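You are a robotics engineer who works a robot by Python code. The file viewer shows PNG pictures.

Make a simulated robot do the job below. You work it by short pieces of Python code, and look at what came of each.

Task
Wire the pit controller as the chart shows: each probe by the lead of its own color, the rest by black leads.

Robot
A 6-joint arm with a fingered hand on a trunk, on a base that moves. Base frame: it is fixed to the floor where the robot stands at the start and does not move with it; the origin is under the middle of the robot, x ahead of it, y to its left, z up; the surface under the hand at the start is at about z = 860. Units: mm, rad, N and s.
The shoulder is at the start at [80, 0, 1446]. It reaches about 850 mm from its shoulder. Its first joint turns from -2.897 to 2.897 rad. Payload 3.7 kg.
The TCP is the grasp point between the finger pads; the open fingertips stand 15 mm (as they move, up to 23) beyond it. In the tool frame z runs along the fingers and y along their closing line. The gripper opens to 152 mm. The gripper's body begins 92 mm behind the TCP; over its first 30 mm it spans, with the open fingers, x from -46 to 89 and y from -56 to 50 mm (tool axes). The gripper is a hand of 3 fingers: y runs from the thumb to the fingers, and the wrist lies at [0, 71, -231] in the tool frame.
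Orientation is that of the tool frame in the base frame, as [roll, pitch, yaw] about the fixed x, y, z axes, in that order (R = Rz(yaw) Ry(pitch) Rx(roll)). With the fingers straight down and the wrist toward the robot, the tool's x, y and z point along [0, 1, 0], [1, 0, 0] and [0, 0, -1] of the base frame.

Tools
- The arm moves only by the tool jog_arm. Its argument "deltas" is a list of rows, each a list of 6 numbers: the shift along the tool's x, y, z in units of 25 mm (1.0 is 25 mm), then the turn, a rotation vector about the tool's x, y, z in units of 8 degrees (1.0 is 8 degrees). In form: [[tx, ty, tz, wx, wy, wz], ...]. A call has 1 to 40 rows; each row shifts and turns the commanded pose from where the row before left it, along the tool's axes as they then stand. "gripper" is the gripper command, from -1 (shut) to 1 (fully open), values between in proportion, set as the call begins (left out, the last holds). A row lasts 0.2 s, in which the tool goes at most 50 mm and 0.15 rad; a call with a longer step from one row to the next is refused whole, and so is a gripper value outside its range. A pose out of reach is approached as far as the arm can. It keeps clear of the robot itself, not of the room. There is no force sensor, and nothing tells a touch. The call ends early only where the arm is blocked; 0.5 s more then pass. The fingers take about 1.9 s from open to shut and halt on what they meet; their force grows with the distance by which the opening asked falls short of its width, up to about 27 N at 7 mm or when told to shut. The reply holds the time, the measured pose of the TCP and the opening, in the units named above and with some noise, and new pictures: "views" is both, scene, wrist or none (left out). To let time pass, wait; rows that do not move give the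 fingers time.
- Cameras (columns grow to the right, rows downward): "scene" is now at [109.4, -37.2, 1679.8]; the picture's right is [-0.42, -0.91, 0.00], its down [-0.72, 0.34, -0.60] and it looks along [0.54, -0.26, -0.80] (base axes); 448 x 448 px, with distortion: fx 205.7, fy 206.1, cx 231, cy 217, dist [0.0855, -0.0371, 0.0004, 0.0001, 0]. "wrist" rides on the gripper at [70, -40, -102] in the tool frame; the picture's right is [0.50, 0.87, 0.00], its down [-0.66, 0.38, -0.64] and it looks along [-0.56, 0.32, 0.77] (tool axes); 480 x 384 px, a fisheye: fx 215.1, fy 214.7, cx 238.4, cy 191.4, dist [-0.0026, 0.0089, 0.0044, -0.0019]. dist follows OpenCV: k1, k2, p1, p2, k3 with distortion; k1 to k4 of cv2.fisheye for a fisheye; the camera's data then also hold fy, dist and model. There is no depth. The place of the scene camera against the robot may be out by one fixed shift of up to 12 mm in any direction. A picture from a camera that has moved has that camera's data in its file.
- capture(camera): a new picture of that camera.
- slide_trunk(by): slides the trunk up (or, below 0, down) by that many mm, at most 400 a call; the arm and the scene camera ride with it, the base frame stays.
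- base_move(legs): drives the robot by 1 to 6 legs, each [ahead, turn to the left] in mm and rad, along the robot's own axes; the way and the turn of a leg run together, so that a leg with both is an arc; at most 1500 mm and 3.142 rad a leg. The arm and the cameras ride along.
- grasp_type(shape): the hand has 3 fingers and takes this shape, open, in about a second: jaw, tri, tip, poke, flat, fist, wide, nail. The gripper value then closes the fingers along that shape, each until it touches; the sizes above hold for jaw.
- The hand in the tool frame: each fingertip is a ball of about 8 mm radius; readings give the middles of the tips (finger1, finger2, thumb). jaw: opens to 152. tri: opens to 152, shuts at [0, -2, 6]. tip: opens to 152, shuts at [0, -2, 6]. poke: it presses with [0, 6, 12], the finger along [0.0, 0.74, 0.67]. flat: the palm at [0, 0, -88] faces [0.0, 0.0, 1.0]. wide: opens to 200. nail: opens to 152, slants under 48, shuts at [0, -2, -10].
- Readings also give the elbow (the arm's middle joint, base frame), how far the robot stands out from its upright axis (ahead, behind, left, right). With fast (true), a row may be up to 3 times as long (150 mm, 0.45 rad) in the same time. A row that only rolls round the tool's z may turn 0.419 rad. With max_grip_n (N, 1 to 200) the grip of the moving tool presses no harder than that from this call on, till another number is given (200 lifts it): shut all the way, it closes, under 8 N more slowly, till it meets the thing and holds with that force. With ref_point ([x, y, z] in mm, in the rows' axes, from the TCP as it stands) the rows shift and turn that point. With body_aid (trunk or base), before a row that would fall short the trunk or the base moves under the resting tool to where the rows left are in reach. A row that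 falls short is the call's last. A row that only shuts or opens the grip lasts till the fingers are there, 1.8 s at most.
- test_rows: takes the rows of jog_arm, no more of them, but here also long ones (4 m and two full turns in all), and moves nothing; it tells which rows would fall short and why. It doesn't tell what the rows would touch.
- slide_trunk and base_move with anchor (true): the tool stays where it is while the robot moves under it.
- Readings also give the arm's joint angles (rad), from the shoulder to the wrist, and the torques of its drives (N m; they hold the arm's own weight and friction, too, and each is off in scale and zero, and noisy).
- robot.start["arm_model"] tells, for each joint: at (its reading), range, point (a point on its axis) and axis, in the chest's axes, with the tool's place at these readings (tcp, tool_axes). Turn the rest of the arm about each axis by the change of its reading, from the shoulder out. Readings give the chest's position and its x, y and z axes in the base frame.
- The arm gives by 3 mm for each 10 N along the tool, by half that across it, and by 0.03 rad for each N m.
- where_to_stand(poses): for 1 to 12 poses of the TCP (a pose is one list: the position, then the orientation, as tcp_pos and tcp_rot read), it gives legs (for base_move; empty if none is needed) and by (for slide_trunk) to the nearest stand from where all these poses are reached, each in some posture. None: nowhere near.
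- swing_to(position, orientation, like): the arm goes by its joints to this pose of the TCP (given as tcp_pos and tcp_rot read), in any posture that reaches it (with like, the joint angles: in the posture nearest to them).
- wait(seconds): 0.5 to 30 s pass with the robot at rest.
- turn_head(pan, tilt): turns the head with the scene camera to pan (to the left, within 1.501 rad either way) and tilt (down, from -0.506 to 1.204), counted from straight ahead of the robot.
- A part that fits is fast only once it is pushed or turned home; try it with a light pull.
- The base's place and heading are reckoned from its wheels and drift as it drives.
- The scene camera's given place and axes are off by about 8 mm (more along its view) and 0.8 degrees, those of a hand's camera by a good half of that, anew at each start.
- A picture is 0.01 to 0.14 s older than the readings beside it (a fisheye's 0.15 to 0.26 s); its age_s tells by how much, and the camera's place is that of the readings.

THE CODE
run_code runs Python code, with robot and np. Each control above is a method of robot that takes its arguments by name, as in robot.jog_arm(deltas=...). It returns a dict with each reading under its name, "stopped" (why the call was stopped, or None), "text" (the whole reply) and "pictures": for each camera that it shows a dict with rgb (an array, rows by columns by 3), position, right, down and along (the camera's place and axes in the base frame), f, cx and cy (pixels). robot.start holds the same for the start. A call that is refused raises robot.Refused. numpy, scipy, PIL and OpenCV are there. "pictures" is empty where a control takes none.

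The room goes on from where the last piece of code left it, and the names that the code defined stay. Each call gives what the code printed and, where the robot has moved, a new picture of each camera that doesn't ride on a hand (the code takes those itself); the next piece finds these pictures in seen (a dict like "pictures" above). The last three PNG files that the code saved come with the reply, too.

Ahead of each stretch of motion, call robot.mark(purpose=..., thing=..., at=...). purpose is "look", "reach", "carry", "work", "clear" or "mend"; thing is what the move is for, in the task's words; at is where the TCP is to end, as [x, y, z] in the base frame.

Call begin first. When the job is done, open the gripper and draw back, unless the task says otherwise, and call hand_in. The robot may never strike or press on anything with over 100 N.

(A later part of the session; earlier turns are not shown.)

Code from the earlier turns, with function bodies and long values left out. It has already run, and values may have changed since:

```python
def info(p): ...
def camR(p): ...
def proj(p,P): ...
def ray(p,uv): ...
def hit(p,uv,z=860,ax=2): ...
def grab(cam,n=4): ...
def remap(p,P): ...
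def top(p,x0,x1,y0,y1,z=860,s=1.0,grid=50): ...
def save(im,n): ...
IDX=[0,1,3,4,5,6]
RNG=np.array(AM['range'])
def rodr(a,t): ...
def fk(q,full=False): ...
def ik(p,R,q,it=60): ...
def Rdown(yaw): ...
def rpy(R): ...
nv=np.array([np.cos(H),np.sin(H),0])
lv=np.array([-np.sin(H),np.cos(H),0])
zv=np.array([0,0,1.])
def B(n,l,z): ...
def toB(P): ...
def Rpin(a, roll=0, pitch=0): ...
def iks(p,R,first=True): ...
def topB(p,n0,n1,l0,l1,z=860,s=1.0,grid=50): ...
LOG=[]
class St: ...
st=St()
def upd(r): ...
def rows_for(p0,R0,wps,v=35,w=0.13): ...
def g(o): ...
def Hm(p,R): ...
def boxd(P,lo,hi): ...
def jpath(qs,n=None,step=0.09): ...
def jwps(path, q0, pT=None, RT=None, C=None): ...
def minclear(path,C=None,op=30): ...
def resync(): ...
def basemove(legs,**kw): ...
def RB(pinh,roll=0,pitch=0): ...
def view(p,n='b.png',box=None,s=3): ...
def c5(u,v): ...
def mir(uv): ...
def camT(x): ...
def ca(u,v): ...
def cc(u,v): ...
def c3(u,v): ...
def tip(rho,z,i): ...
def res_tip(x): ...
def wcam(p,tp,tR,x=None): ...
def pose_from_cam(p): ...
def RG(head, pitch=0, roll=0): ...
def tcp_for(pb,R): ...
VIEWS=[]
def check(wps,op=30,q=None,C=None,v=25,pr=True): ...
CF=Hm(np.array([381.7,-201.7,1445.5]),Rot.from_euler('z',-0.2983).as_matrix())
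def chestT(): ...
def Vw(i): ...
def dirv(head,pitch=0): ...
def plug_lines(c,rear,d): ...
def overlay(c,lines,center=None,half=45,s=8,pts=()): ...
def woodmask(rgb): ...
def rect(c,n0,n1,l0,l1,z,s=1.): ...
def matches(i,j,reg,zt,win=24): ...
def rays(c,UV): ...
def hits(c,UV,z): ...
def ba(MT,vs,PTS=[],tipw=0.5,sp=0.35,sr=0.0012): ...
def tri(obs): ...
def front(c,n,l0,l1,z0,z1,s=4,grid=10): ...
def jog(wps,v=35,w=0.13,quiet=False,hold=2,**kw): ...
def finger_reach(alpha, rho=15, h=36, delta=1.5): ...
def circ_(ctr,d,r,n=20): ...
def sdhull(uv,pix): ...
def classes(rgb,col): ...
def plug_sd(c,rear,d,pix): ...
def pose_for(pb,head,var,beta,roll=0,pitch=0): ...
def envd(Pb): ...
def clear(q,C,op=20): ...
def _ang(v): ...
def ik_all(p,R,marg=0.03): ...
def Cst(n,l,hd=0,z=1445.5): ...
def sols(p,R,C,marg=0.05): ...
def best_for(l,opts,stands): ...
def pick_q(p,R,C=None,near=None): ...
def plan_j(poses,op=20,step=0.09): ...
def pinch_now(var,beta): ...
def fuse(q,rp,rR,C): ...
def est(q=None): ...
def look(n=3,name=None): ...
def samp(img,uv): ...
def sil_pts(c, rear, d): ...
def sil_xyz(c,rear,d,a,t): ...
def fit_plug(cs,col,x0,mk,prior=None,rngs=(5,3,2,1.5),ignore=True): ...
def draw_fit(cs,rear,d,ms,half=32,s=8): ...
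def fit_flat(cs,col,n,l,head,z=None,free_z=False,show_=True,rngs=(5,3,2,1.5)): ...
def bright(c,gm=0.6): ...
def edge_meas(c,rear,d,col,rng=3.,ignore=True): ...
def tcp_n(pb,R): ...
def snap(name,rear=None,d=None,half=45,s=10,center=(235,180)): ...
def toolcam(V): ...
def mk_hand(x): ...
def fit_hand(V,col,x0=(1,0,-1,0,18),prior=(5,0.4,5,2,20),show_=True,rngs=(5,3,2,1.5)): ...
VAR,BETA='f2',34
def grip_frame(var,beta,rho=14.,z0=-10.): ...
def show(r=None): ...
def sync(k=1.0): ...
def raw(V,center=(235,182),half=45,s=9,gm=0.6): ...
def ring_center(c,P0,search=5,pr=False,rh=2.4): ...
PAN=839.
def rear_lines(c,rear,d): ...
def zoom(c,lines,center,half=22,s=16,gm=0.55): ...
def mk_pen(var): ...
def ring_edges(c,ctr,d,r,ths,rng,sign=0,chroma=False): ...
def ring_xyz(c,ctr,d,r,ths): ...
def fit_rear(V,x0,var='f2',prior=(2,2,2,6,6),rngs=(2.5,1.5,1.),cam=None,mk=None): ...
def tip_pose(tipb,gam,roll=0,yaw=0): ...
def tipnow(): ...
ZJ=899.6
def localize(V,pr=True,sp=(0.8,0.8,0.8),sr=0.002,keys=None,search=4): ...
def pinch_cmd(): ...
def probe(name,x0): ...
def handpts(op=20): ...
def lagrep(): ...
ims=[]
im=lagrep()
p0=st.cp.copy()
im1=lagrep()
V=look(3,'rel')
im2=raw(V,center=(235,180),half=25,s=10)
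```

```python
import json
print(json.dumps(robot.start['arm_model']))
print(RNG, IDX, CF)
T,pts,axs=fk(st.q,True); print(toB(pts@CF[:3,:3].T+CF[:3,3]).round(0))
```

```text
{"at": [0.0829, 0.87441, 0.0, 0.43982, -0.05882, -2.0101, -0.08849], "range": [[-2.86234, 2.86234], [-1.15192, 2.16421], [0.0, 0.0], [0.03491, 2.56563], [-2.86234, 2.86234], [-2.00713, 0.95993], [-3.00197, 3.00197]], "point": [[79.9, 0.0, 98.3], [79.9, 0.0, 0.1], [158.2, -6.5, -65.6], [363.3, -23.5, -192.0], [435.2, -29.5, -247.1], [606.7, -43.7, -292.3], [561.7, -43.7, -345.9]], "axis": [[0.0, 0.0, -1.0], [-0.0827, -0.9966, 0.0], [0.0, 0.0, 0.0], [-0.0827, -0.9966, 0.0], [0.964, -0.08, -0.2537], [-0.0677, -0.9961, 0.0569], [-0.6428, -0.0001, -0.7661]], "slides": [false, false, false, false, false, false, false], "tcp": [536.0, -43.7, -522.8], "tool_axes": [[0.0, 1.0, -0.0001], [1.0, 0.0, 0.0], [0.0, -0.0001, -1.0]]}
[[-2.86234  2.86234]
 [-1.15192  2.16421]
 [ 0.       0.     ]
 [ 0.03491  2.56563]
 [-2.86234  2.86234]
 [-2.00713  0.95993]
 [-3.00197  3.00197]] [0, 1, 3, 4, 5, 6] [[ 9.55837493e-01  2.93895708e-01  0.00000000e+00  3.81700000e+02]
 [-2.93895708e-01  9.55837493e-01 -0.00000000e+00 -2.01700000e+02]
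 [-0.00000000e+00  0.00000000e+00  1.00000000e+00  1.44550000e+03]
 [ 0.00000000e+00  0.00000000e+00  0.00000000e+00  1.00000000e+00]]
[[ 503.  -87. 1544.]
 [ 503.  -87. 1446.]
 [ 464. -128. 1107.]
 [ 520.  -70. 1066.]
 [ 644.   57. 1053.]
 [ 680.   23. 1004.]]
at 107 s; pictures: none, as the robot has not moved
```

```python
w1=pose_for((803,9,918),0,'f2',59,5)
for tgt,hd,gm in(((785,-55,945),15,48),((790,-60,940),30,42),((790,-60,940),45,38),((795,-60,935),60,36)):
    w2=pose_for(tgt,hd,'f2',gm,0)
    check([w1,w2],op=28)
    c=wcam(V,*w2); print('  cam',toB(c['position']).round(0),'green at',proj(c,B(825,9,900)).round(0),'black0L',proj(c,B(795,-115,866)).round(0))
S=grab('scene',4)
save(topB(S,430,1110,-800,340,z=863,s=1.2),'t.png')
```

```text
ik err 0.0002 margins [2.02 0.7  0.41 2.09 0.41 2.36] maxstep 0.21 qend [-0.41 -0.45  0.    2.16 -0.65 -1.4  -0.64] {'table': 30, 'wall': 275, 'boxes': 18, 'probeL': 49, 'probeR': 367, 'chart': 83}
  cam [669. -83. 952.] green at [296. 137.] black0L [143.  65.]
ik err 0.0001 margins [2.02 0.73 0.4  2.09 0.41 1.83] maxstep 0.21 qend [-0.16 -0.42  0.    2.17 -0.45 -1.25 -1.17] {'table': 30, 'wall': 275, 'boxes': 18, 'probeL': 49, 'probeR': 351, 'chart': 66}
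  cam [ 687. -116.  959.] green at [282. 153.] black0L [152.  59.]
ik err 0.0001 margins [2.02 0.73 0.39 2.09 0.41 1.38] maxstep 0.22 qend [-0.   -0.37  0.    2.17 -0.25 -1.21 -1.62] {'table': 30, 'wall': 275, 'boxes': 18, 'probeL': 49, 'probeR': 347, 'chart': 45}
  cam [ 706. -140.  968.] green at [261. 162.] black0L [161.  47.]
ik err 0.0002 margins [2.02 0.72 0.44 2.09 0.41 0.98] maxstep 0.21 qend [ 0.12 -0.31  0.    2.12 -0.04 -1.19 -2.03] {'table': 30, 'wall': 273, 'boxes': 10, 'probeL': 48, 'probeR': 331, 'chart': 27}
  cam [ 735. -158.  967.] green at [245. 170.] black0L [181.  34.]
at 107 s; pictures: t.png
```

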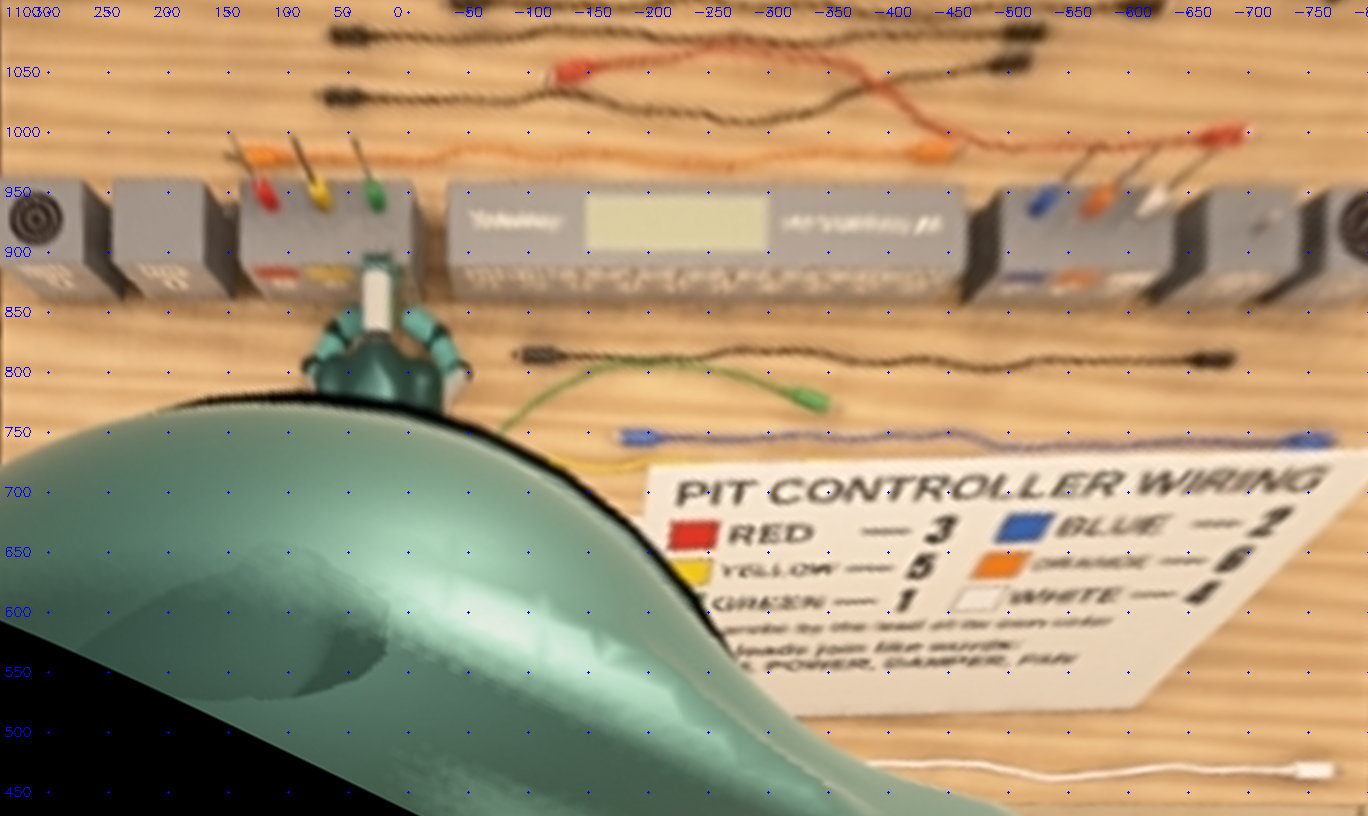

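```python
w2=pose_for((785,-65,945),35,'f2',42,0)
bad,path=check([w1,w2],op=28)
robot.mark(purpose='clear',thing='green lead plug in the GREEN jack',at=list(map(float,w2[0])))
jog([(w1[0],w1[1],10),(w2[0],w2[1],25)],hold=3,gripper=g(26))
V=look(4,'after green'); view(V,'w.png',s=2)
u=proj(V,B(822,9.2,899.6)); 
save(overlay(bright(V,0.75),plug_lines(V,B(811,9.2,899.6),nv),center=u,half=40,s=11),'z.png')
```

```text
ik err 0.0002 margins [2.02 0.7  0.37 2.09 0.41 1.64] maxstep 0.24 qend [-0.05 -0.43  0.    2.2  -0.35 -1.19 -1.36] {'table': 30, 'wall': 275, 'boxes': 18, 'probeL': 49, 'probeR': 346, 'chart': 51}
t 108.7 pinch [796.3 -18.  929.5] fk-cmd [ 13.5  42.9 -13.2] [  6.08  -9.22 -22.08] open 25.1 rho [21.4 20.  21.4] z [ -9.9 -10.2  -9.3] tipz [927.3 951.1 925.9] 
   q [-0.606, -0.403, 0.0, 2.032, -0.716, -1.415, -0.351] tq [-0.09, 0.94, -0.45, 5.15, -0.52, 0.53, 0.04]
at 109 s; pictures: scene, w.png, z.png
```

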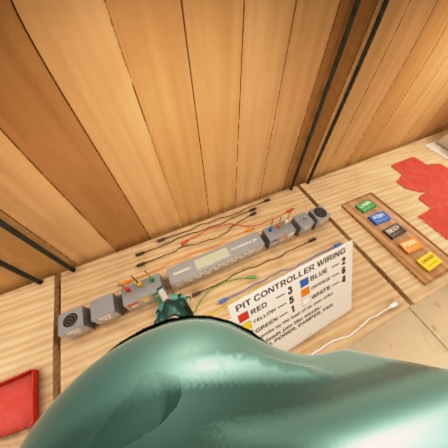

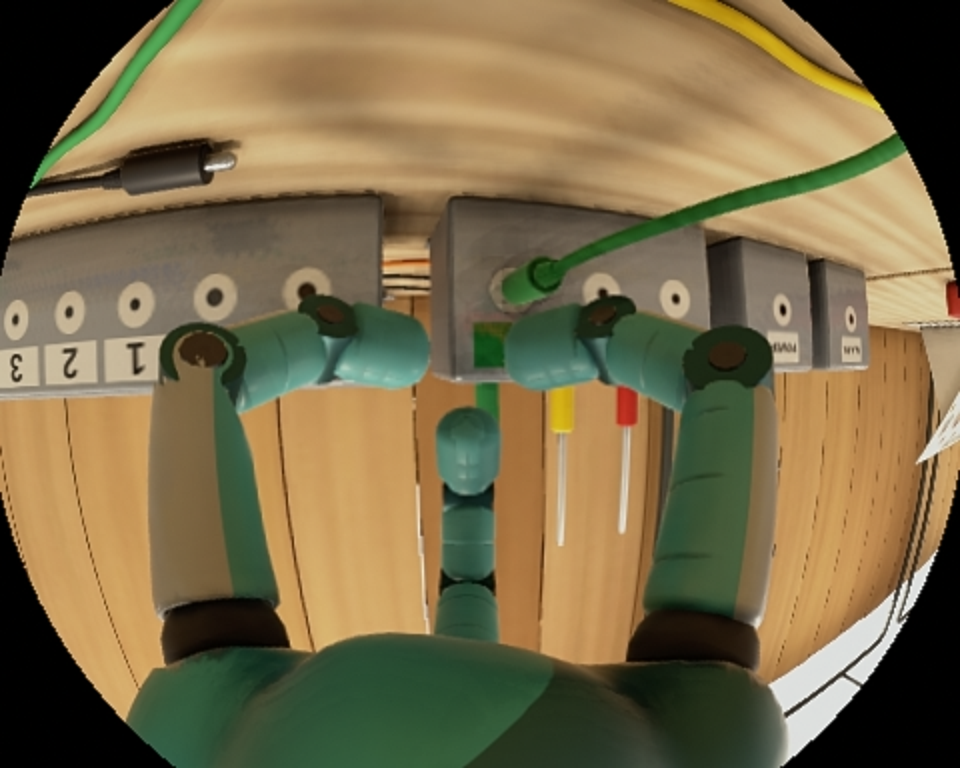

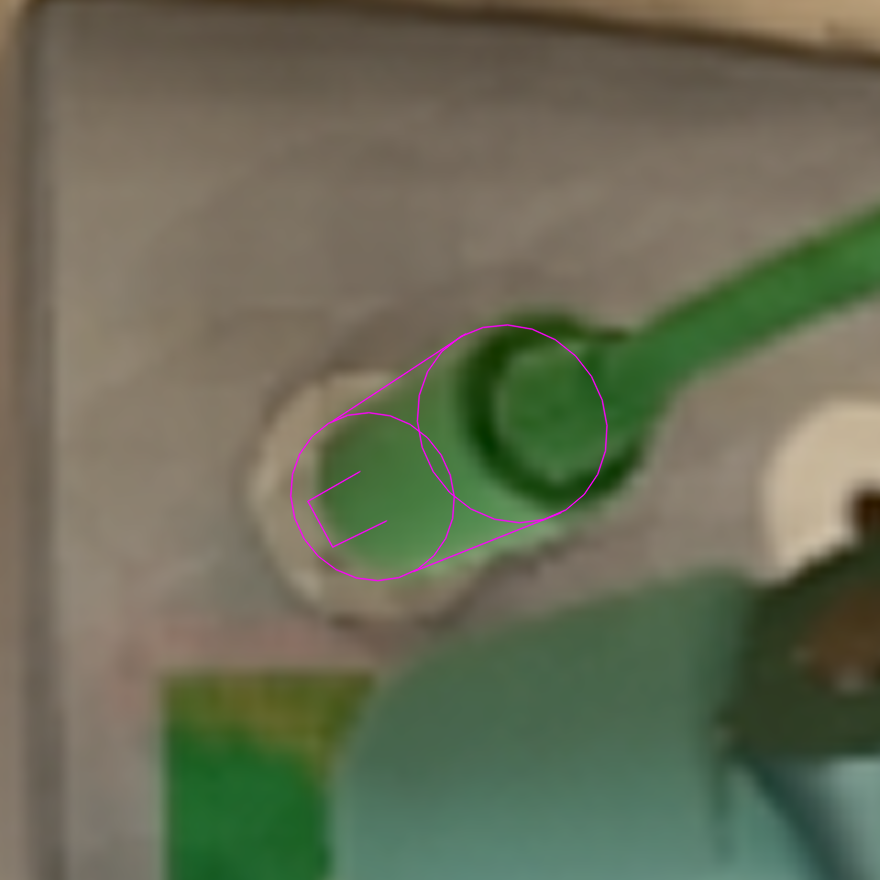

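```python
print(st.r['text']); print({k:v for k,v in st.r.items() if k not in('pictures','text')}.keys())
st.cp,st.cR=est()
rows,_,_=rows_for(st.cp,st.cR,[(w2[0],w2[1],25)])
print(robot.test_rows(deltas=rows)['text'])
```

```text
clock: 108.7
tcp_pos: [772.0, -242.6, 928.8]
tcp_rot: [2.529, 0.738, 2.302]
opening: 25.1
shape: nail
fingertips: [[18.4, 11.0, -9.9], [-17.4, 9.8, -10.2], [-0.5, -21.4, -9.3]]
joint angles: [-0.606, -0.403, 0.0, 2.032, -0.716, -1.415, -0.351]
joint torques: [-0.09, 0.94, -0.45, 5.15, -0.52, 0.53, 0.04]
elbow: [363.1, -255.8, 1119.0]
out of reach, approached as far as the arm can: row 6 (row 6: the arm would meet the robot's body; short by 9.0 mm and 0.087 rad)
joints allow a turn about the tool's z of: [1.92, -0.175]
trunk travel left (down, up): [-806.0, 34.0]
robot x, y, heading: [379.9, -201.3, -0.303]
stands out: [411.0, 268.0, 304.0, 304.0]
chest position: [381.2, -201.7, 1446.3]
chest axes: [[0.9559, -0.2938, -0.0003], [0.2938, 0.9559, -0.0003], [0.0004, 0.0002, 1.0]]
head pan, tilt: [-0.438, 0.925]
dict_keys(['stopped', 'clock', 'tcp_pos', 'tcp_rot', 'opening', 'shape', 'fingertips', 'joint angles', 'joint torques', 'elbow', 'out of reach, approached as far as the arm can', "joints allow a turn about the tool's z of", 'trunk travel left (down, up)', 'robot x, y, heading', 'stands out', 'chest position', 'chest axes', 'head pan, tilt'])
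would fall short: row 1, 2, 3, 4 (row 1: the arm would meet the robot's body; short by 12.0 mm and 0.105 rad; the last pose is in reach with the trunk moved by -100.0 mm; with body_aid the robot looks for a place from which the rows are in reach)
fingertips at the last pose, as now bent (base frame): [[727.0, -267.0, 943.0], [755.0, -278.0, 963.0], [739.0, -302.0, 942.0]]
at 109 s; pictures: scene
```

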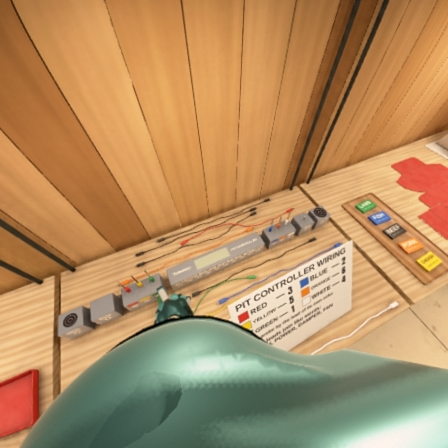

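```python
def jog(wps,v=35,w=0.13,quiet=False,hold=2,**kw):
    rows,p,R=rows_for(st.cp,st.cR,wps,v,w) if wps else ([],st.cp,st.cR)
    rows+=[[0.]*6]*hold
    while rows:
        r=upd(robot.jog_arm(deltas=rows[:40],**kw)); rows=rows[40:]
        if r['stopped'] or any('out of reach' in k for k in r): print('STOPPED',r['text']); st.cp,st.cR=est(); return r
    st.cp=p; st.cR=R
    if not quiet: show()
    return r
def test(wps,v=35,w=0.13):
    rows,p,R=rows_for(st.cp,st.cR,wps,v,w); t=robot.test_rows(deltas=rows[:40])['text']; print('test(%d rows):'%len(rows),t.split('\n')[0]); return 'would fall short' not in t
V=look(6,'after green 2')
tp,tR=localize(V); Vc=wcam(V,tp,tR)
P,ncc,vis,rms=ring_center(Vc,B(PAN,9.2,ZJ),search=2,pr=True)
mk=lambda x:(B(x[0],x[1],x[2]),(lambda d:d/np.linalg.norm(d))(B(PAN+8,9.2,ZJ)-B(x[0],x[1],x[2])))
x,sd,ms,e=fit_plug([Vc],'green',np.array([808,9.2,ZJ]),mk,prior=[10,0.5,0.5]); print(x,sd,e)
th=np.linspace(0,2*np.pi,37)[:,None]; ring=B(PAN,9.2,ZJ)+9.2*(np.cos(th)*lv+np.sin(th)*zv)
u=proj(Vc,B(822,9.2,899.6))
save(np.hstack([overlay(bright(Vc,0.75),plug_lines(Vc,B(n_,9.2,899.6),nv)[:4]+[ring],center=u,half=26,s=12) for n_ in(811,807)]),'z.png')
save(raw(Vc,center=tuple(u.astype(int)),half=26,s=16,gm=0.8),'z2.png')
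```

```text
loc [('ALARM', [2.1, 0.1]), ('POWER', [1.3, 0.0]), ('RED', [0.6, 0.0]), ('cPOWER', [0.3, -0.1]), ('j1', [0.4, -0.1]), ('j2', [0.5, -0.1])] -> [ 0.2  -0.24  0.  ] [-0.05  0.01 -0.13] rms 0.32
ring [839.     9.52 899.49] ncc 0.37 vis 0.46 [1.04 0.97 0.16 4.  ] rms 5.8
[806.07307534   9.48940259 900.09613308] [0.90978912 0.5293399  0.29639826] 0.2710245778722493
at 109 s; pictures: z.png, z2.png
```

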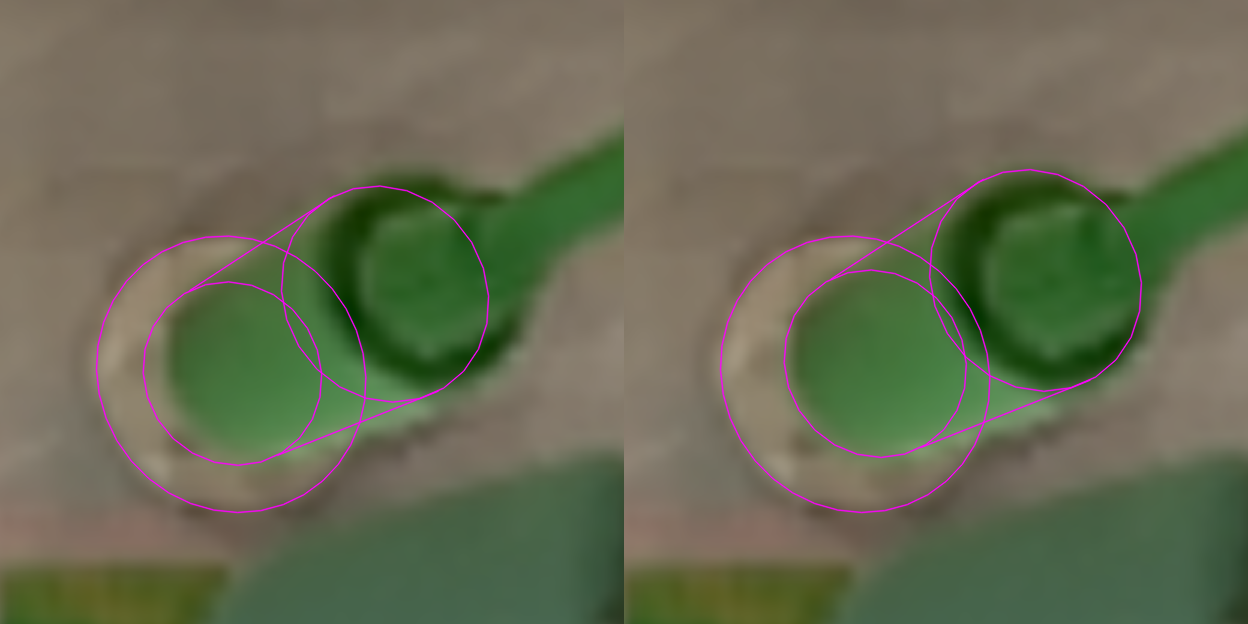

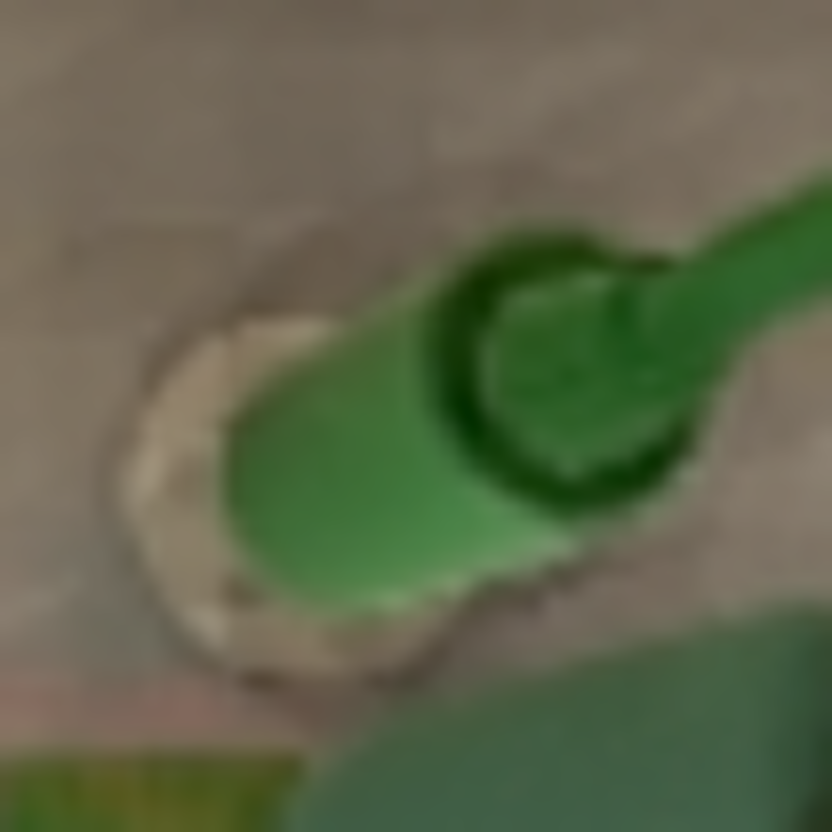

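```python
w1=pose_for((802,9.3,914),0,'f2',58,3); w2=pose_for((809,9.3,900.4),0,'f2',60,3)
check([w1,w2],op=26); test([w1,w2])
robot.mark(purpose='mend',thing='green plug, not yet flush in the GREEN jack',at=list(map(float,w2[0])))
jog([(w1[0],w1[1],18),(w2[0],w2[1],6)],hold=3)
V=look(3,'regrip'); tp,tR=localize(V); print('loc pinch',toB(tp+tR@grip_frame(VAR,0)[0]).round(1)); Vc=wcam(V,tp,tR)
view(V,'w.png',s=2)
save(overlay(bright(Vc,0.75),plug_lines(Vc,B(806,9.2,899.6),nv)[:2]+[ring],center=(235,180),half=36,s=12,pts=[tp+tR@t for t in st.tips]),'z.png')
```

```text
ik err 0.0001 margins [2.01 0.78 0.59 2.05 0.38 2.81] maxstep 0.15 qend [-0.85 -0.26  0.    1.75 -0.81 -1.56  0.17] {'table': 10, 'wall': 270, 'boxes': 8, 'probeL': 44, 'probeR': 413, 'chart': 99}
test(3 rows): every row is in reach
t 110.3 pinch [809.9   9.1 901.2] fk-cmd [ 0.9 -0.2  0.7] [ 0.04  0.19 -0.07] open 25.1 rho [21.4 20.  21.4] z [ -9.9 -10.2  -9.3] tipz [899.1 924.5 897. ] 
   q [-0.841, -0.262, 0.0, 1.756, -0.805, -1.564, 0.159] tq [0.03, 2.94, -0.3, 4.79, -0.74, 0.14, -0.01]
loc [('POWER', [0.0, 0.5]), ('j1', [-0.4, 0.4]), ('j2', [-0.6, 0.3]), ('j3', [-0.6, 0.3])] -> [ 0.22  0.13 -0.38] [-0.02  0.01  0.02] rms 0.18
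loc pinch [810.1   9.2 900.8]
at 110 s; pictures: scene, w.png, z.png
```

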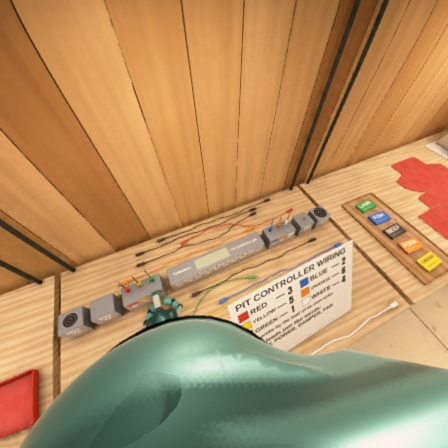

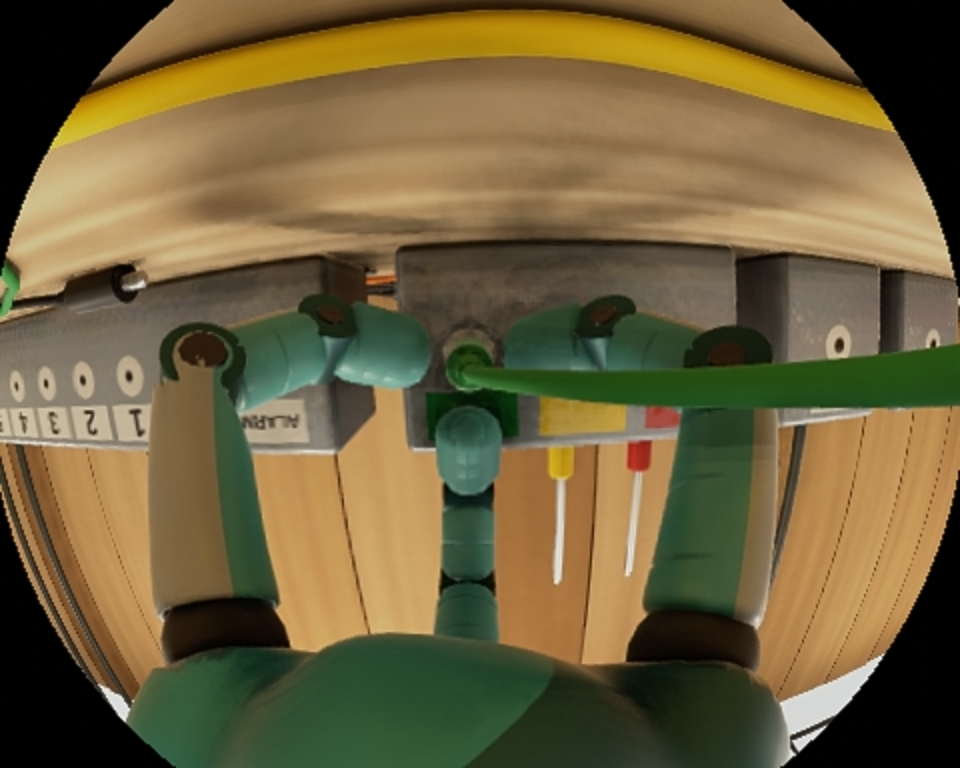

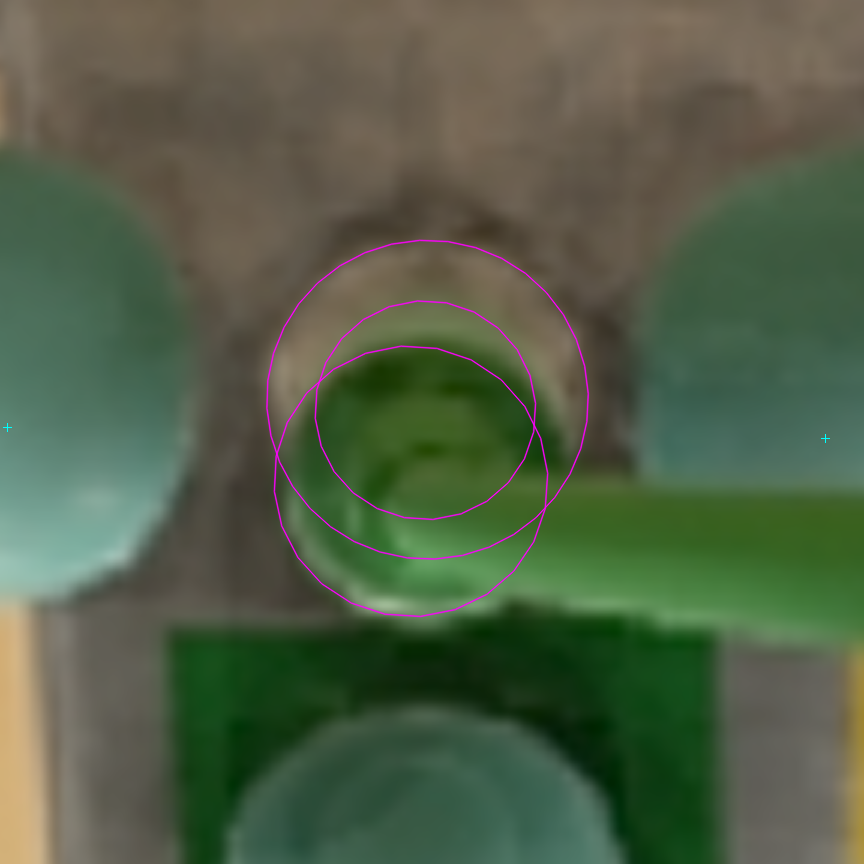

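```python
Vs=[p for p in VIEWS if p['name']=='after green 2'][-1]; Va=wcam(Vs,Vs['tp'],Vs['tR']); Va=wcam(Vs,*localize(Va,pr=False))
x,sd,ms,e=fit_plug([Va,Vc],'green',np.array([807,9.5,ZJ]),mk,prior=[10,2,2]); print(x,sd,e)
save(draw_fit([Va,Vc],*mk(x),ms,half=25,s=12),'fit.png')
robot.mark(purpose='work',thing='green plug home in the GREEN jack',at=list(map(float,st.cp+nv*10)))
jog([(st.cp+lv*0.5-zv*0.6-nv*0.7,st.cR)],hold=3,gripper=-1,max_grip_n=24)
ims=[lagrep()]; print(st.tips.ravel())
for i in range(3):
    jog([(st.cp+nv*3.0,st.cR,3)],hold=2); ims.append(lagrep()); print(st.tips.ravel())
save(np.hstack(ims),'z.png')
```

```text
Traceback (most recent call last):
  File "code90", line 1, in <module>
    Vs=[p for p in VIEWS if p['name']=='after green 2'][-1]; Va=wcam(Vs,Vs['tp'],Vs['tR']); Va=wcam(Vs,*localize(Va,pr=False))
                            ~^^^^^^^^
KeyError: 'name'
at 110 s; pictures: none, as the robot has not moved
```

```python
def getV(name):
    p=[p for p in VIEWS if p.get('name')==name][-1]; return wcam(p,p['tp'],p['tR'])
Va=getV('after green 2'); Va=wcam(Va,*localize(Va,pr=False))
x,sd,ms,e=fit_plug([Va,Vc],'green',np.array([807,9.5,ZJ]),mk,prior=[10,2,2]); print(x,sd,e)
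save(draw_fit([Va,Vc],*mk(x),ms,half=25,s=12),'fit.png')
robot.mark(purpose='work',thing='green plug home in the GREEN jack',at=list(map(float,st.cp+nv*10)))
jog([(st.cp+lv*0.5-zv*0.6-nv*0.7,st.cR)],hold=3,gripper=-1,max_grip_n=24)
ims=[lagrep()]; print(st.tips.ravel())
for i in range(3):
    jog([(st.cp+nv*3.0,st.cR,3)],hold=2); ims.append(lagrep()); print(st.tips.ravel())
save(np.hstack(ims),'z.png')
```

```text
[806.4177139    9.7544564  899.95216036] [0.39713637 0.12201733 0.15003844] 0.3376086765558274
t 111.6 pinch [809.2   9.4 901. ] fk-cmd [ 0.9 -0.4  1.1] [ 0.02  0.21 -0.11] open 10.6 rho [15.5  8.  15.7] z [ -9.3  -9.8 -10.4] tipz [900.6 913.7 900. ] 
   q [-0.845, -0.262, 0.0, 1.754, -0.805, -1.566, 0.164] tq [0.24, 2.47, -0.93, 3.58, -0.35, -0.02, -0.2]
  loc pinch [809.3   9.5 900. ] cmd [808.3   9.8 899.8]
[ 13.5   7.7  -9.3  -7.1   3.6  -9.8  -0.4 -15.7 -10.4]
t 112.7 pinch [810.    9.3 900.8] fk-cmd [-1.3 -0.6  0.9] [-0.02  0.26 -0.14] open 9.5 rho [14.9  8.1 14.3] z [ -9.7 -11.3 -10. ] tipz [900.7 914.5 900.2] 
   q [-0.841, -0.26, 0.0, 1.752, -0.805, -1.564, 0.161] tq [0.39, 3.95, -0.87, 4.2, -0.91, 0.43, 0.15]
  loc pinch [810.    9.2 900.5] cmd [811.3   9.8 899.8]
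[ 13.1   7.2  -9.7  -7.1   4.  -11.3  -0.3 -14.3 -10. ]
t 113.8 pinch [811.9   9.3 899.3] fk-cmd [-2.4 -0.5 -0.6] [-0.08  0.35 -0.04] open 9.0 rho [14.9  7.  14.3] z [ -9.7 -11.7 -10. ] tipz [899.1 912.2 898.7] 
   q [-0.833, -0.255, 0.0, 1.745, -0.805, -1.557, 0.152] tq [0.71, 4.85, -0.63, 4.65, -1.17, 0.91, 0.24]
  loc pinch [811.3   9.  900. ] cmd [814.3   9.8 899.8]
[ 13.1   7.2  -9.7  -5.9   3.7 -11.7  -0.3 -14.3 -10. ]
t 114.9 pinch [814.3   9.2 899.8] fk-cmd [-3.  -0.6 -0.1] [-0.12  0.42  0.07] open 9.0 rho [14.9  7.6 14.3] z [ -9.7 -12.9 -10. ] tipz [899.6 913.7 899.3] 
   q [-0.824, -0.251, 0.0, 1.744, -0.805, -1.552, 0.143] tq [1.25, 5.71, -0.41, 4.25, -1.27, 0.92, 0.23]
  loc pinch [812.4   8.7 900.1] cmd [817.3   9.8 899.8]
[ 13.1   7.2  -9.7  -7.1   2.8 -12.9  -0.3 -14.3 -10. ]
at 115 s; pictures: scene, fit.png, z.png
```

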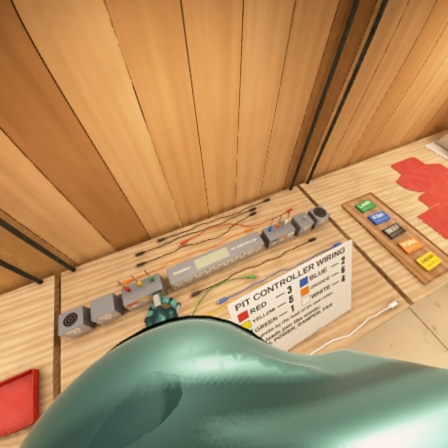

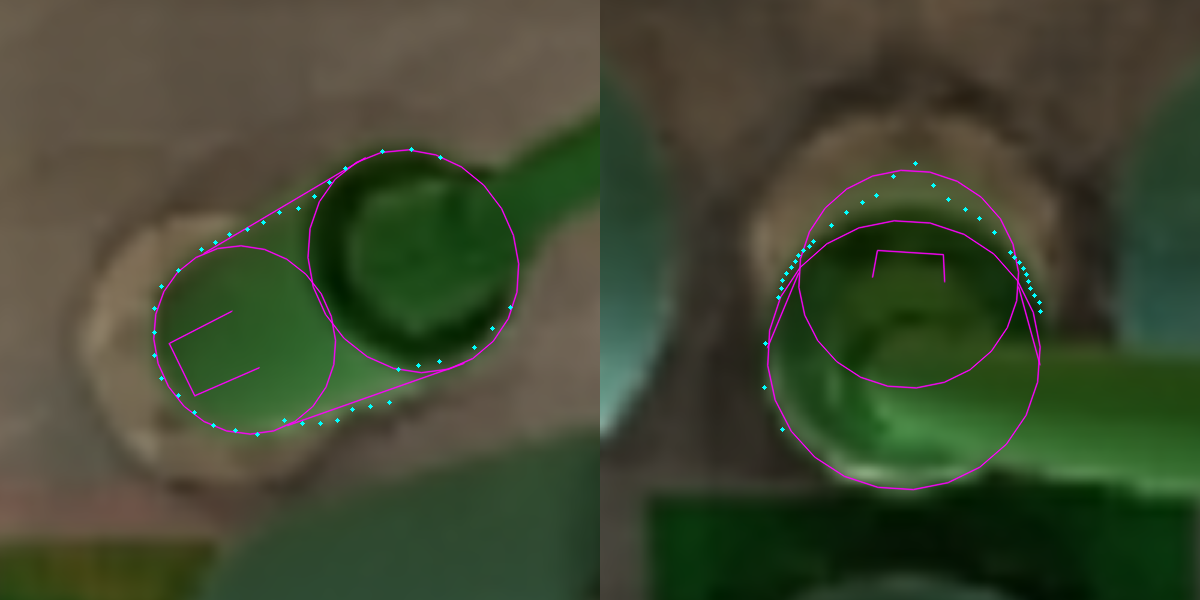

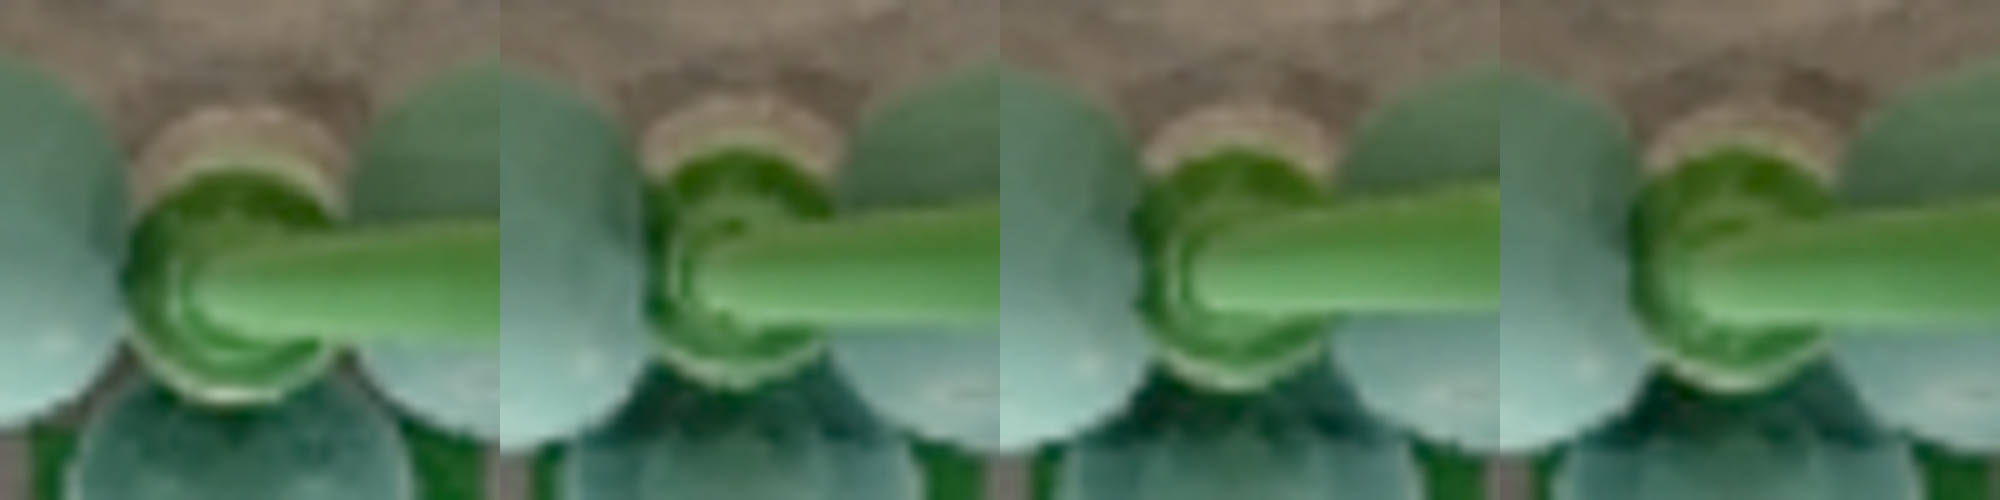

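```python
def jacB(q):
    T,pts,axs=fk(np.array(q),True); pin=T[:3,3]+T[:3,:3]@grip_frame(VAR,0)[0]
    return toB(np.cross(axs,pin-pts)@CF[:3,:3].T)/1000   # 6x3
def tq(n=8):
    out=[]
    for i in range(n):
        r=robot.capture(camera='wrist')
        if 'joint torques' in r: out.append(r['joint torques'])
    return np.array(out)
print(robot.capture(camera='wrist').keys())
J=jacB(st.q); print(J.round(3))
for r in LOG[-22:]:
    t=np.array(r['joint torques'])[IDX]; print(r['clock'],toB(np.array(r['tcp_pos'])).round(0),t, np.linalg.lstsq(J,t-np.array([0.03,2.94,4.5,-0.6,0.14,-0.05]),rcond=None)[0].round(1))
```

```text
dict_keys(['stopped', 'text', 'taken', 'pictures'])
[[ 0.097 -0.312  0.   ]
 [ 0.376  0.396  0.285]
 [ 0.142  0.15   0.336]
 [-0.113  0.091 -0.159]
 [ 0.104  0.203  0.045]
 [ 0.042 -0.042  0.061]]
83.9 [767. -12. 946.] [-0.24  1.1   4.24 -0.59  0.29 -0.02] [-4.6 -0.5  1.4]
85.4 [800.  -1. 932.] [ 0.17  2.09  4.99 -0.66  0.22 -0.01] [-2.9 -0.8  2.6]
87.5 [813.   9. 896.] [-0.58  3.16  4.38 -0.59  0.2   0.03] [-0.7  1.2 -0.1]
88.8 [816.   9. 895.] [ 0.06  3.06  5.09 -0.6   0.26  0.  ] [-0.9  0.   1.8]
90.1 [820.   9. 895.] [-0.18  4.8   5.29 -0.71  0.89  0.1 ] [3.1 1.8 0.1]
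91.6 [821.   9. 896.] [-0.24  5.24  6.06 -1.27  0.94  0.26] [2.3 1.5 3. ]
93.3 [821.   8. 900.] [ 0.21  4.9   5.84 -1.37  0.94  0.32] [3.2 0.4 2.4]
94.9 [821.   9. 904.] [-1.46  4.39  4.83 -0.53  0.62 -0.06] [-0.6  3.8  0.2]
96.6 [821.   7. 902.] [-0.52  4.69  5.83 -1.    1.13  0.02] [0.9 2.2 2.5]
97.9 [824.   9. 902.] [-0.54  5.39  5.89 -1.34  1.    0.32] [2.4 2.1 2.6]
99.2 [825.   7. 902.] [ 0.46  7.1   6.12 -1.61  1.31  0.37] [9.2 1.3 0.4]
100.5 [828.   8. 902.] [ 0.31  7.54  6.16 -1.72  1.62  0.44] [10.2  2.   0. ]
102.2 [827.   7. 902.] [-1.1   3.86  4.27 -0.27  0.82 -0.24] [ 0.5  3.4 -2. ]
103.5 [825.   8. 903.] [-1.77  2.71  4.72  0.    0.63 -0.38] [-5.5  3.9  1.3]
105.2 [825.   8. 903.] [-0.54  4.76  5.76 -0.95  1.04  0.08] [1.1 2.2 2.3]
107.0 [826.   8. 904.] [ 0.07  3.47  4.74 -0.93  0.46  0.1 ] [1.3 0.1 0.3]
108.7 [809. -16. 929.] [-0.09  0.94  5.15 -0.52  0.53  0.04] [-6.6 -0.8  4.3]
110.3 [822.   9. 902.] [ 0.03  2.94  4.79 -0.74  0.14 -0.01] [-0.7 -0.2  1.2]
111.6 [821.  10. 903.] [ 0.24  2.47  3.58 -0.35 -0.02 -0.2 ] [ 1.3 -0.4 -3. ]
112.7 [821.  10. 903.] [ 0.39  3.95  4.2  -0.91  0.43  0.15] [ 4.6 -0.1 -2.4]
113.8 [823.   9. 900.] [ 0.71  4.85  4.65 -1.17  0.91  0.24] [ 7.2 -0.1 -2.4]
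114.9 [825.   8. 900.] [ 1.25  5.71  4.25 -1.27  0.92  0.23] [11.8 -0.6 -5.2]
at 115 s; pictures: none, as the robot has not moved
```

```python
T0q=np.array([0.03,2.94,4.5,-0.6,0.14,-0.05])
def force(t0=None):
    return np.linalg.lstsq(jacB(st.q),np.array(st.r['joint torques'])[IDX]-(T0q if t0 is None else t0),rcond=None)[0].round(1)
ims=[]
for i in range(2):
    jog([(st.cp+nv*3.0+zv*0.4,st.cR,3)],hold=2); ims.append(lagrep()); print(st.tips.ravel(),'F',force())
save(np.hstack(ims),'z.png')
```

```text
t 116.2 pinch [814.4   8.3 899. ] fk-cmd [-5.8 -1.5 -1.3] [-0.2   0.51 -0.05] open 9.2 rho [14.9  7.6 14.3] z [ -9.7 -12.9 -10. ] tipz [898.8 912.9 898.5] 
   q [-0.819, -0.25, 0.0, 1.742, -0.803, -1.552, 0.138] tq [1.9, 7.29, -0.44, 4.84, -1.68, 1.25, 0.45]
  loc pinch [813.8   8.1 900.2] cmd [820.3   9.8 900.2]
[ 13.1   7.2  -9.7  -7.1   2.8 -12.9  -0.3 -14.3 -10. ] F [16.5 -1.1 -5.4]
t 117.5 pinch [817.4   8.9 900.3] fk-cmd [-5.9 -0.9 -0.4] [-0.19  0.31 -0.06] open 8.6 rho [14.9  7.6 14.3] z [ -9.7 -12.9 -10. ] tipz [900.1 914.2 899.7] 
   q [-0.812, -0.244, 0.0, 1.738, -0.806, -1.546, 0.136] tq [1.64, 7.16, -0.08, 5.54, -1.95, 1.27, 0.5]
  loc pinch [816.3   8.5 900.8] cmd [823.3   9.8 900.6]
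[ 13.1   7.2  -9.7  -7.1   2.8 -12.9  -0.3 -14.3 -10. ] F [13.8 -1.  -2.2]
at 117 s; pictures: scene, z.png
```

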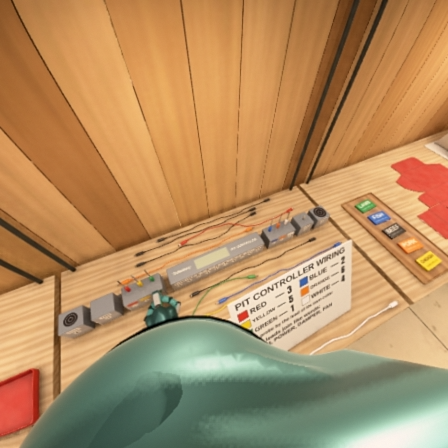

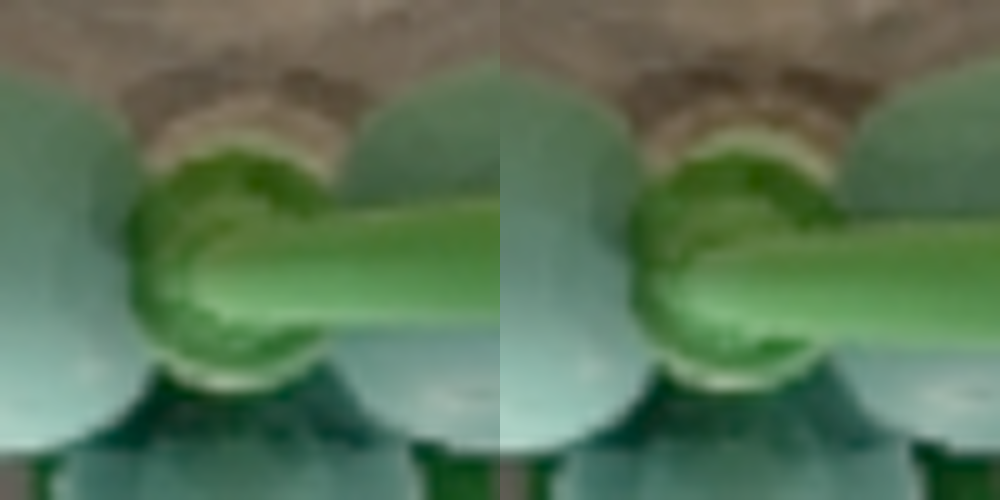

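```python
ims=[]
for i in range(2):
    jog([(st.cp+nv*2.5,st.cR,3)],hold=2); ims.append(lagrep()); print(st.tips.ravel(),'F',force())
save(np.hstack(ims),'z.png')
```

```text
t 118.5 pinch [821.1   9.3 900.3] fk-cmd [-4.7 -0.5 -0.4] [-0.19  0.26 -0.02] open 8.7 rho [15.7  3.7 14.3] z [ -9.8 -16.4 -10. ] tipz [900.8 912.7 899.7] 
   q [-0.801, -0.237, 0.0, 1.733, -0.808, -1.538, 0.127] tq [1.88, 7.15, -0.56, 5.12, -1.45, 1.24, 0.3]
  loc pinch [819.1   8.9 900.9] cmd [825.8   9.8 900.6]
[ 13.1   8.6  -9.8  -3.2   1.8 -16.4  -0.3 -14.3 -10. ] F [15.2 -0.9 -4.5]
t 119.2 pinch [821.2   8.7 899.7] fk-cmd [-7.1 -1.1 -1. ] [-0.24  0.49  0.03] open 8.7 rho [15.7  3.7 14.3] z [ -9.8 -16.4 -10. ] tipz [900.2 912.1 899.2] 
   q [-0.796, -0.237, 0.0, 1.733, -0.806, -1.536, 0.119] tq [1.92, 8.13, -0.67, 6.35, -2.37, 1.51, 0.72]
  loc pinch [819.2   8.8 900.9] cmd [828.3   9.8 900.6]
[ 13.1   8.6  -9.8  -3.2   1.8 -16.4  -0.3 -14.3 -10. ] F [15.2 -1.4 -0.4]
at 119 s; pictures: scene, z.png
```

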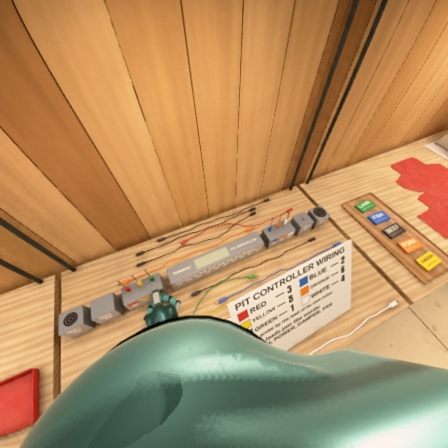

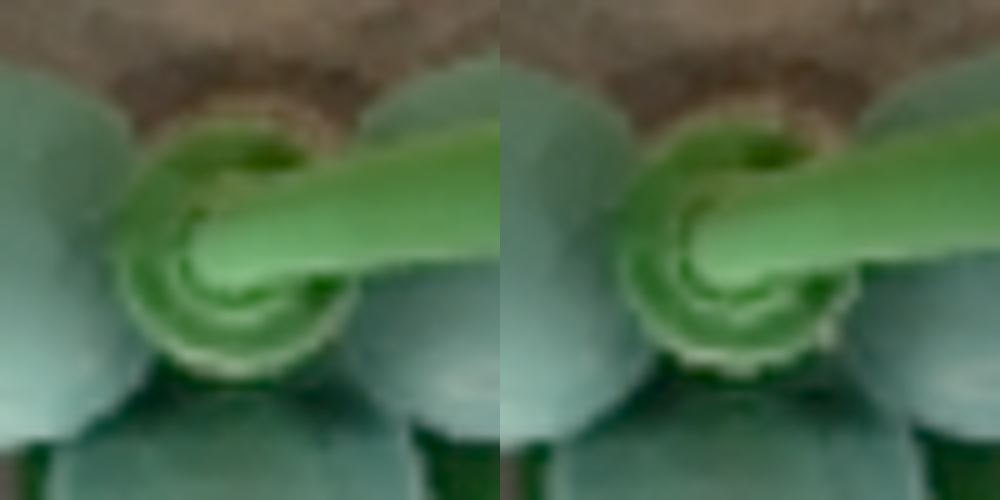

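```python
robot.mark(purpose='clear',thing='green lead plug in the GREEN jack',at=list(map(float,pose_for((796,-18,929.5),13,'f2',52,0)[0])))
jog([(st.cp-nv*11,st.cR,6)],hold=1,quiet=True)
jog([],hold=2,gripper=g(26),quiet=True)
w1=pose_for((806,9,914),0,'f2',59,3); w2=pose_for((800,-22,928),13,'f2',52,0)
if test([(w1[0],w1[1],10),(w2[0],w2[1],18)]):
    jog([(w1[0],w1[1],10),(w2[0],w2[1],18)],hold=3)
V=look(6,'after green 3'); tp,tR=localize(V); Vc=wcam(V,tp,tR)
x,sd,ms,e=fit_plug([Vc],'green',np.array([809,9.5,ZJ]),mk,prior=[10,0.4,0.4]); print(x,sd,e)
u=proj(Vc,B(822,9.2,899.6))
save(np.hstack([overlay(bright(Vc,0.75),plug_lines(Vc,B(n_,9.2,899.6),nv)[:4]+[ring],center=u,half=26,s=12) for n_ in(811,807)]),'z.png')
save(raw(Vc,center=tuple(u.astype(int)),half=26,s=16,gm=0.8),'z2.png')
```

```text
test(5 rows): every row is in reach
t 123.4 pinch [799.5 -22.4 928.3] fk-cmd [-0.5 -0.5  0.4] [-0.04 -0.17 -0.25] open 26.6 rho [22.1 21.2 22.4] z [-9.8 -8.8 -9.7] tipz [924.8 949.8 924.7] 
   q [-0.6, -0.389, 0.0, 2.019, -0.738, -1.431, -0.37] tq [-0.79, 1.83, -0.99, 4.86, -0.74, 0.35, 0.06]
loc [('ALARM', [-1.6, -0.4]), ('POWER', [-0.6, -0.3]), ('cPOWER', [-0.0, -0.1]), ('j1', [-0.0, -0.1]), ('j2', [-0.0, -0.0])] -> [-0.25  0.02  0.18] [ 0.05 -0.01  0.06] rms 0.28
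[810.58820356   9.3816068  899.4430603 ] [0.58602453 0.3985064  0.23761622] 0.2895248460871625
at 123 s; pictures: scene, z.png, z2.png
```

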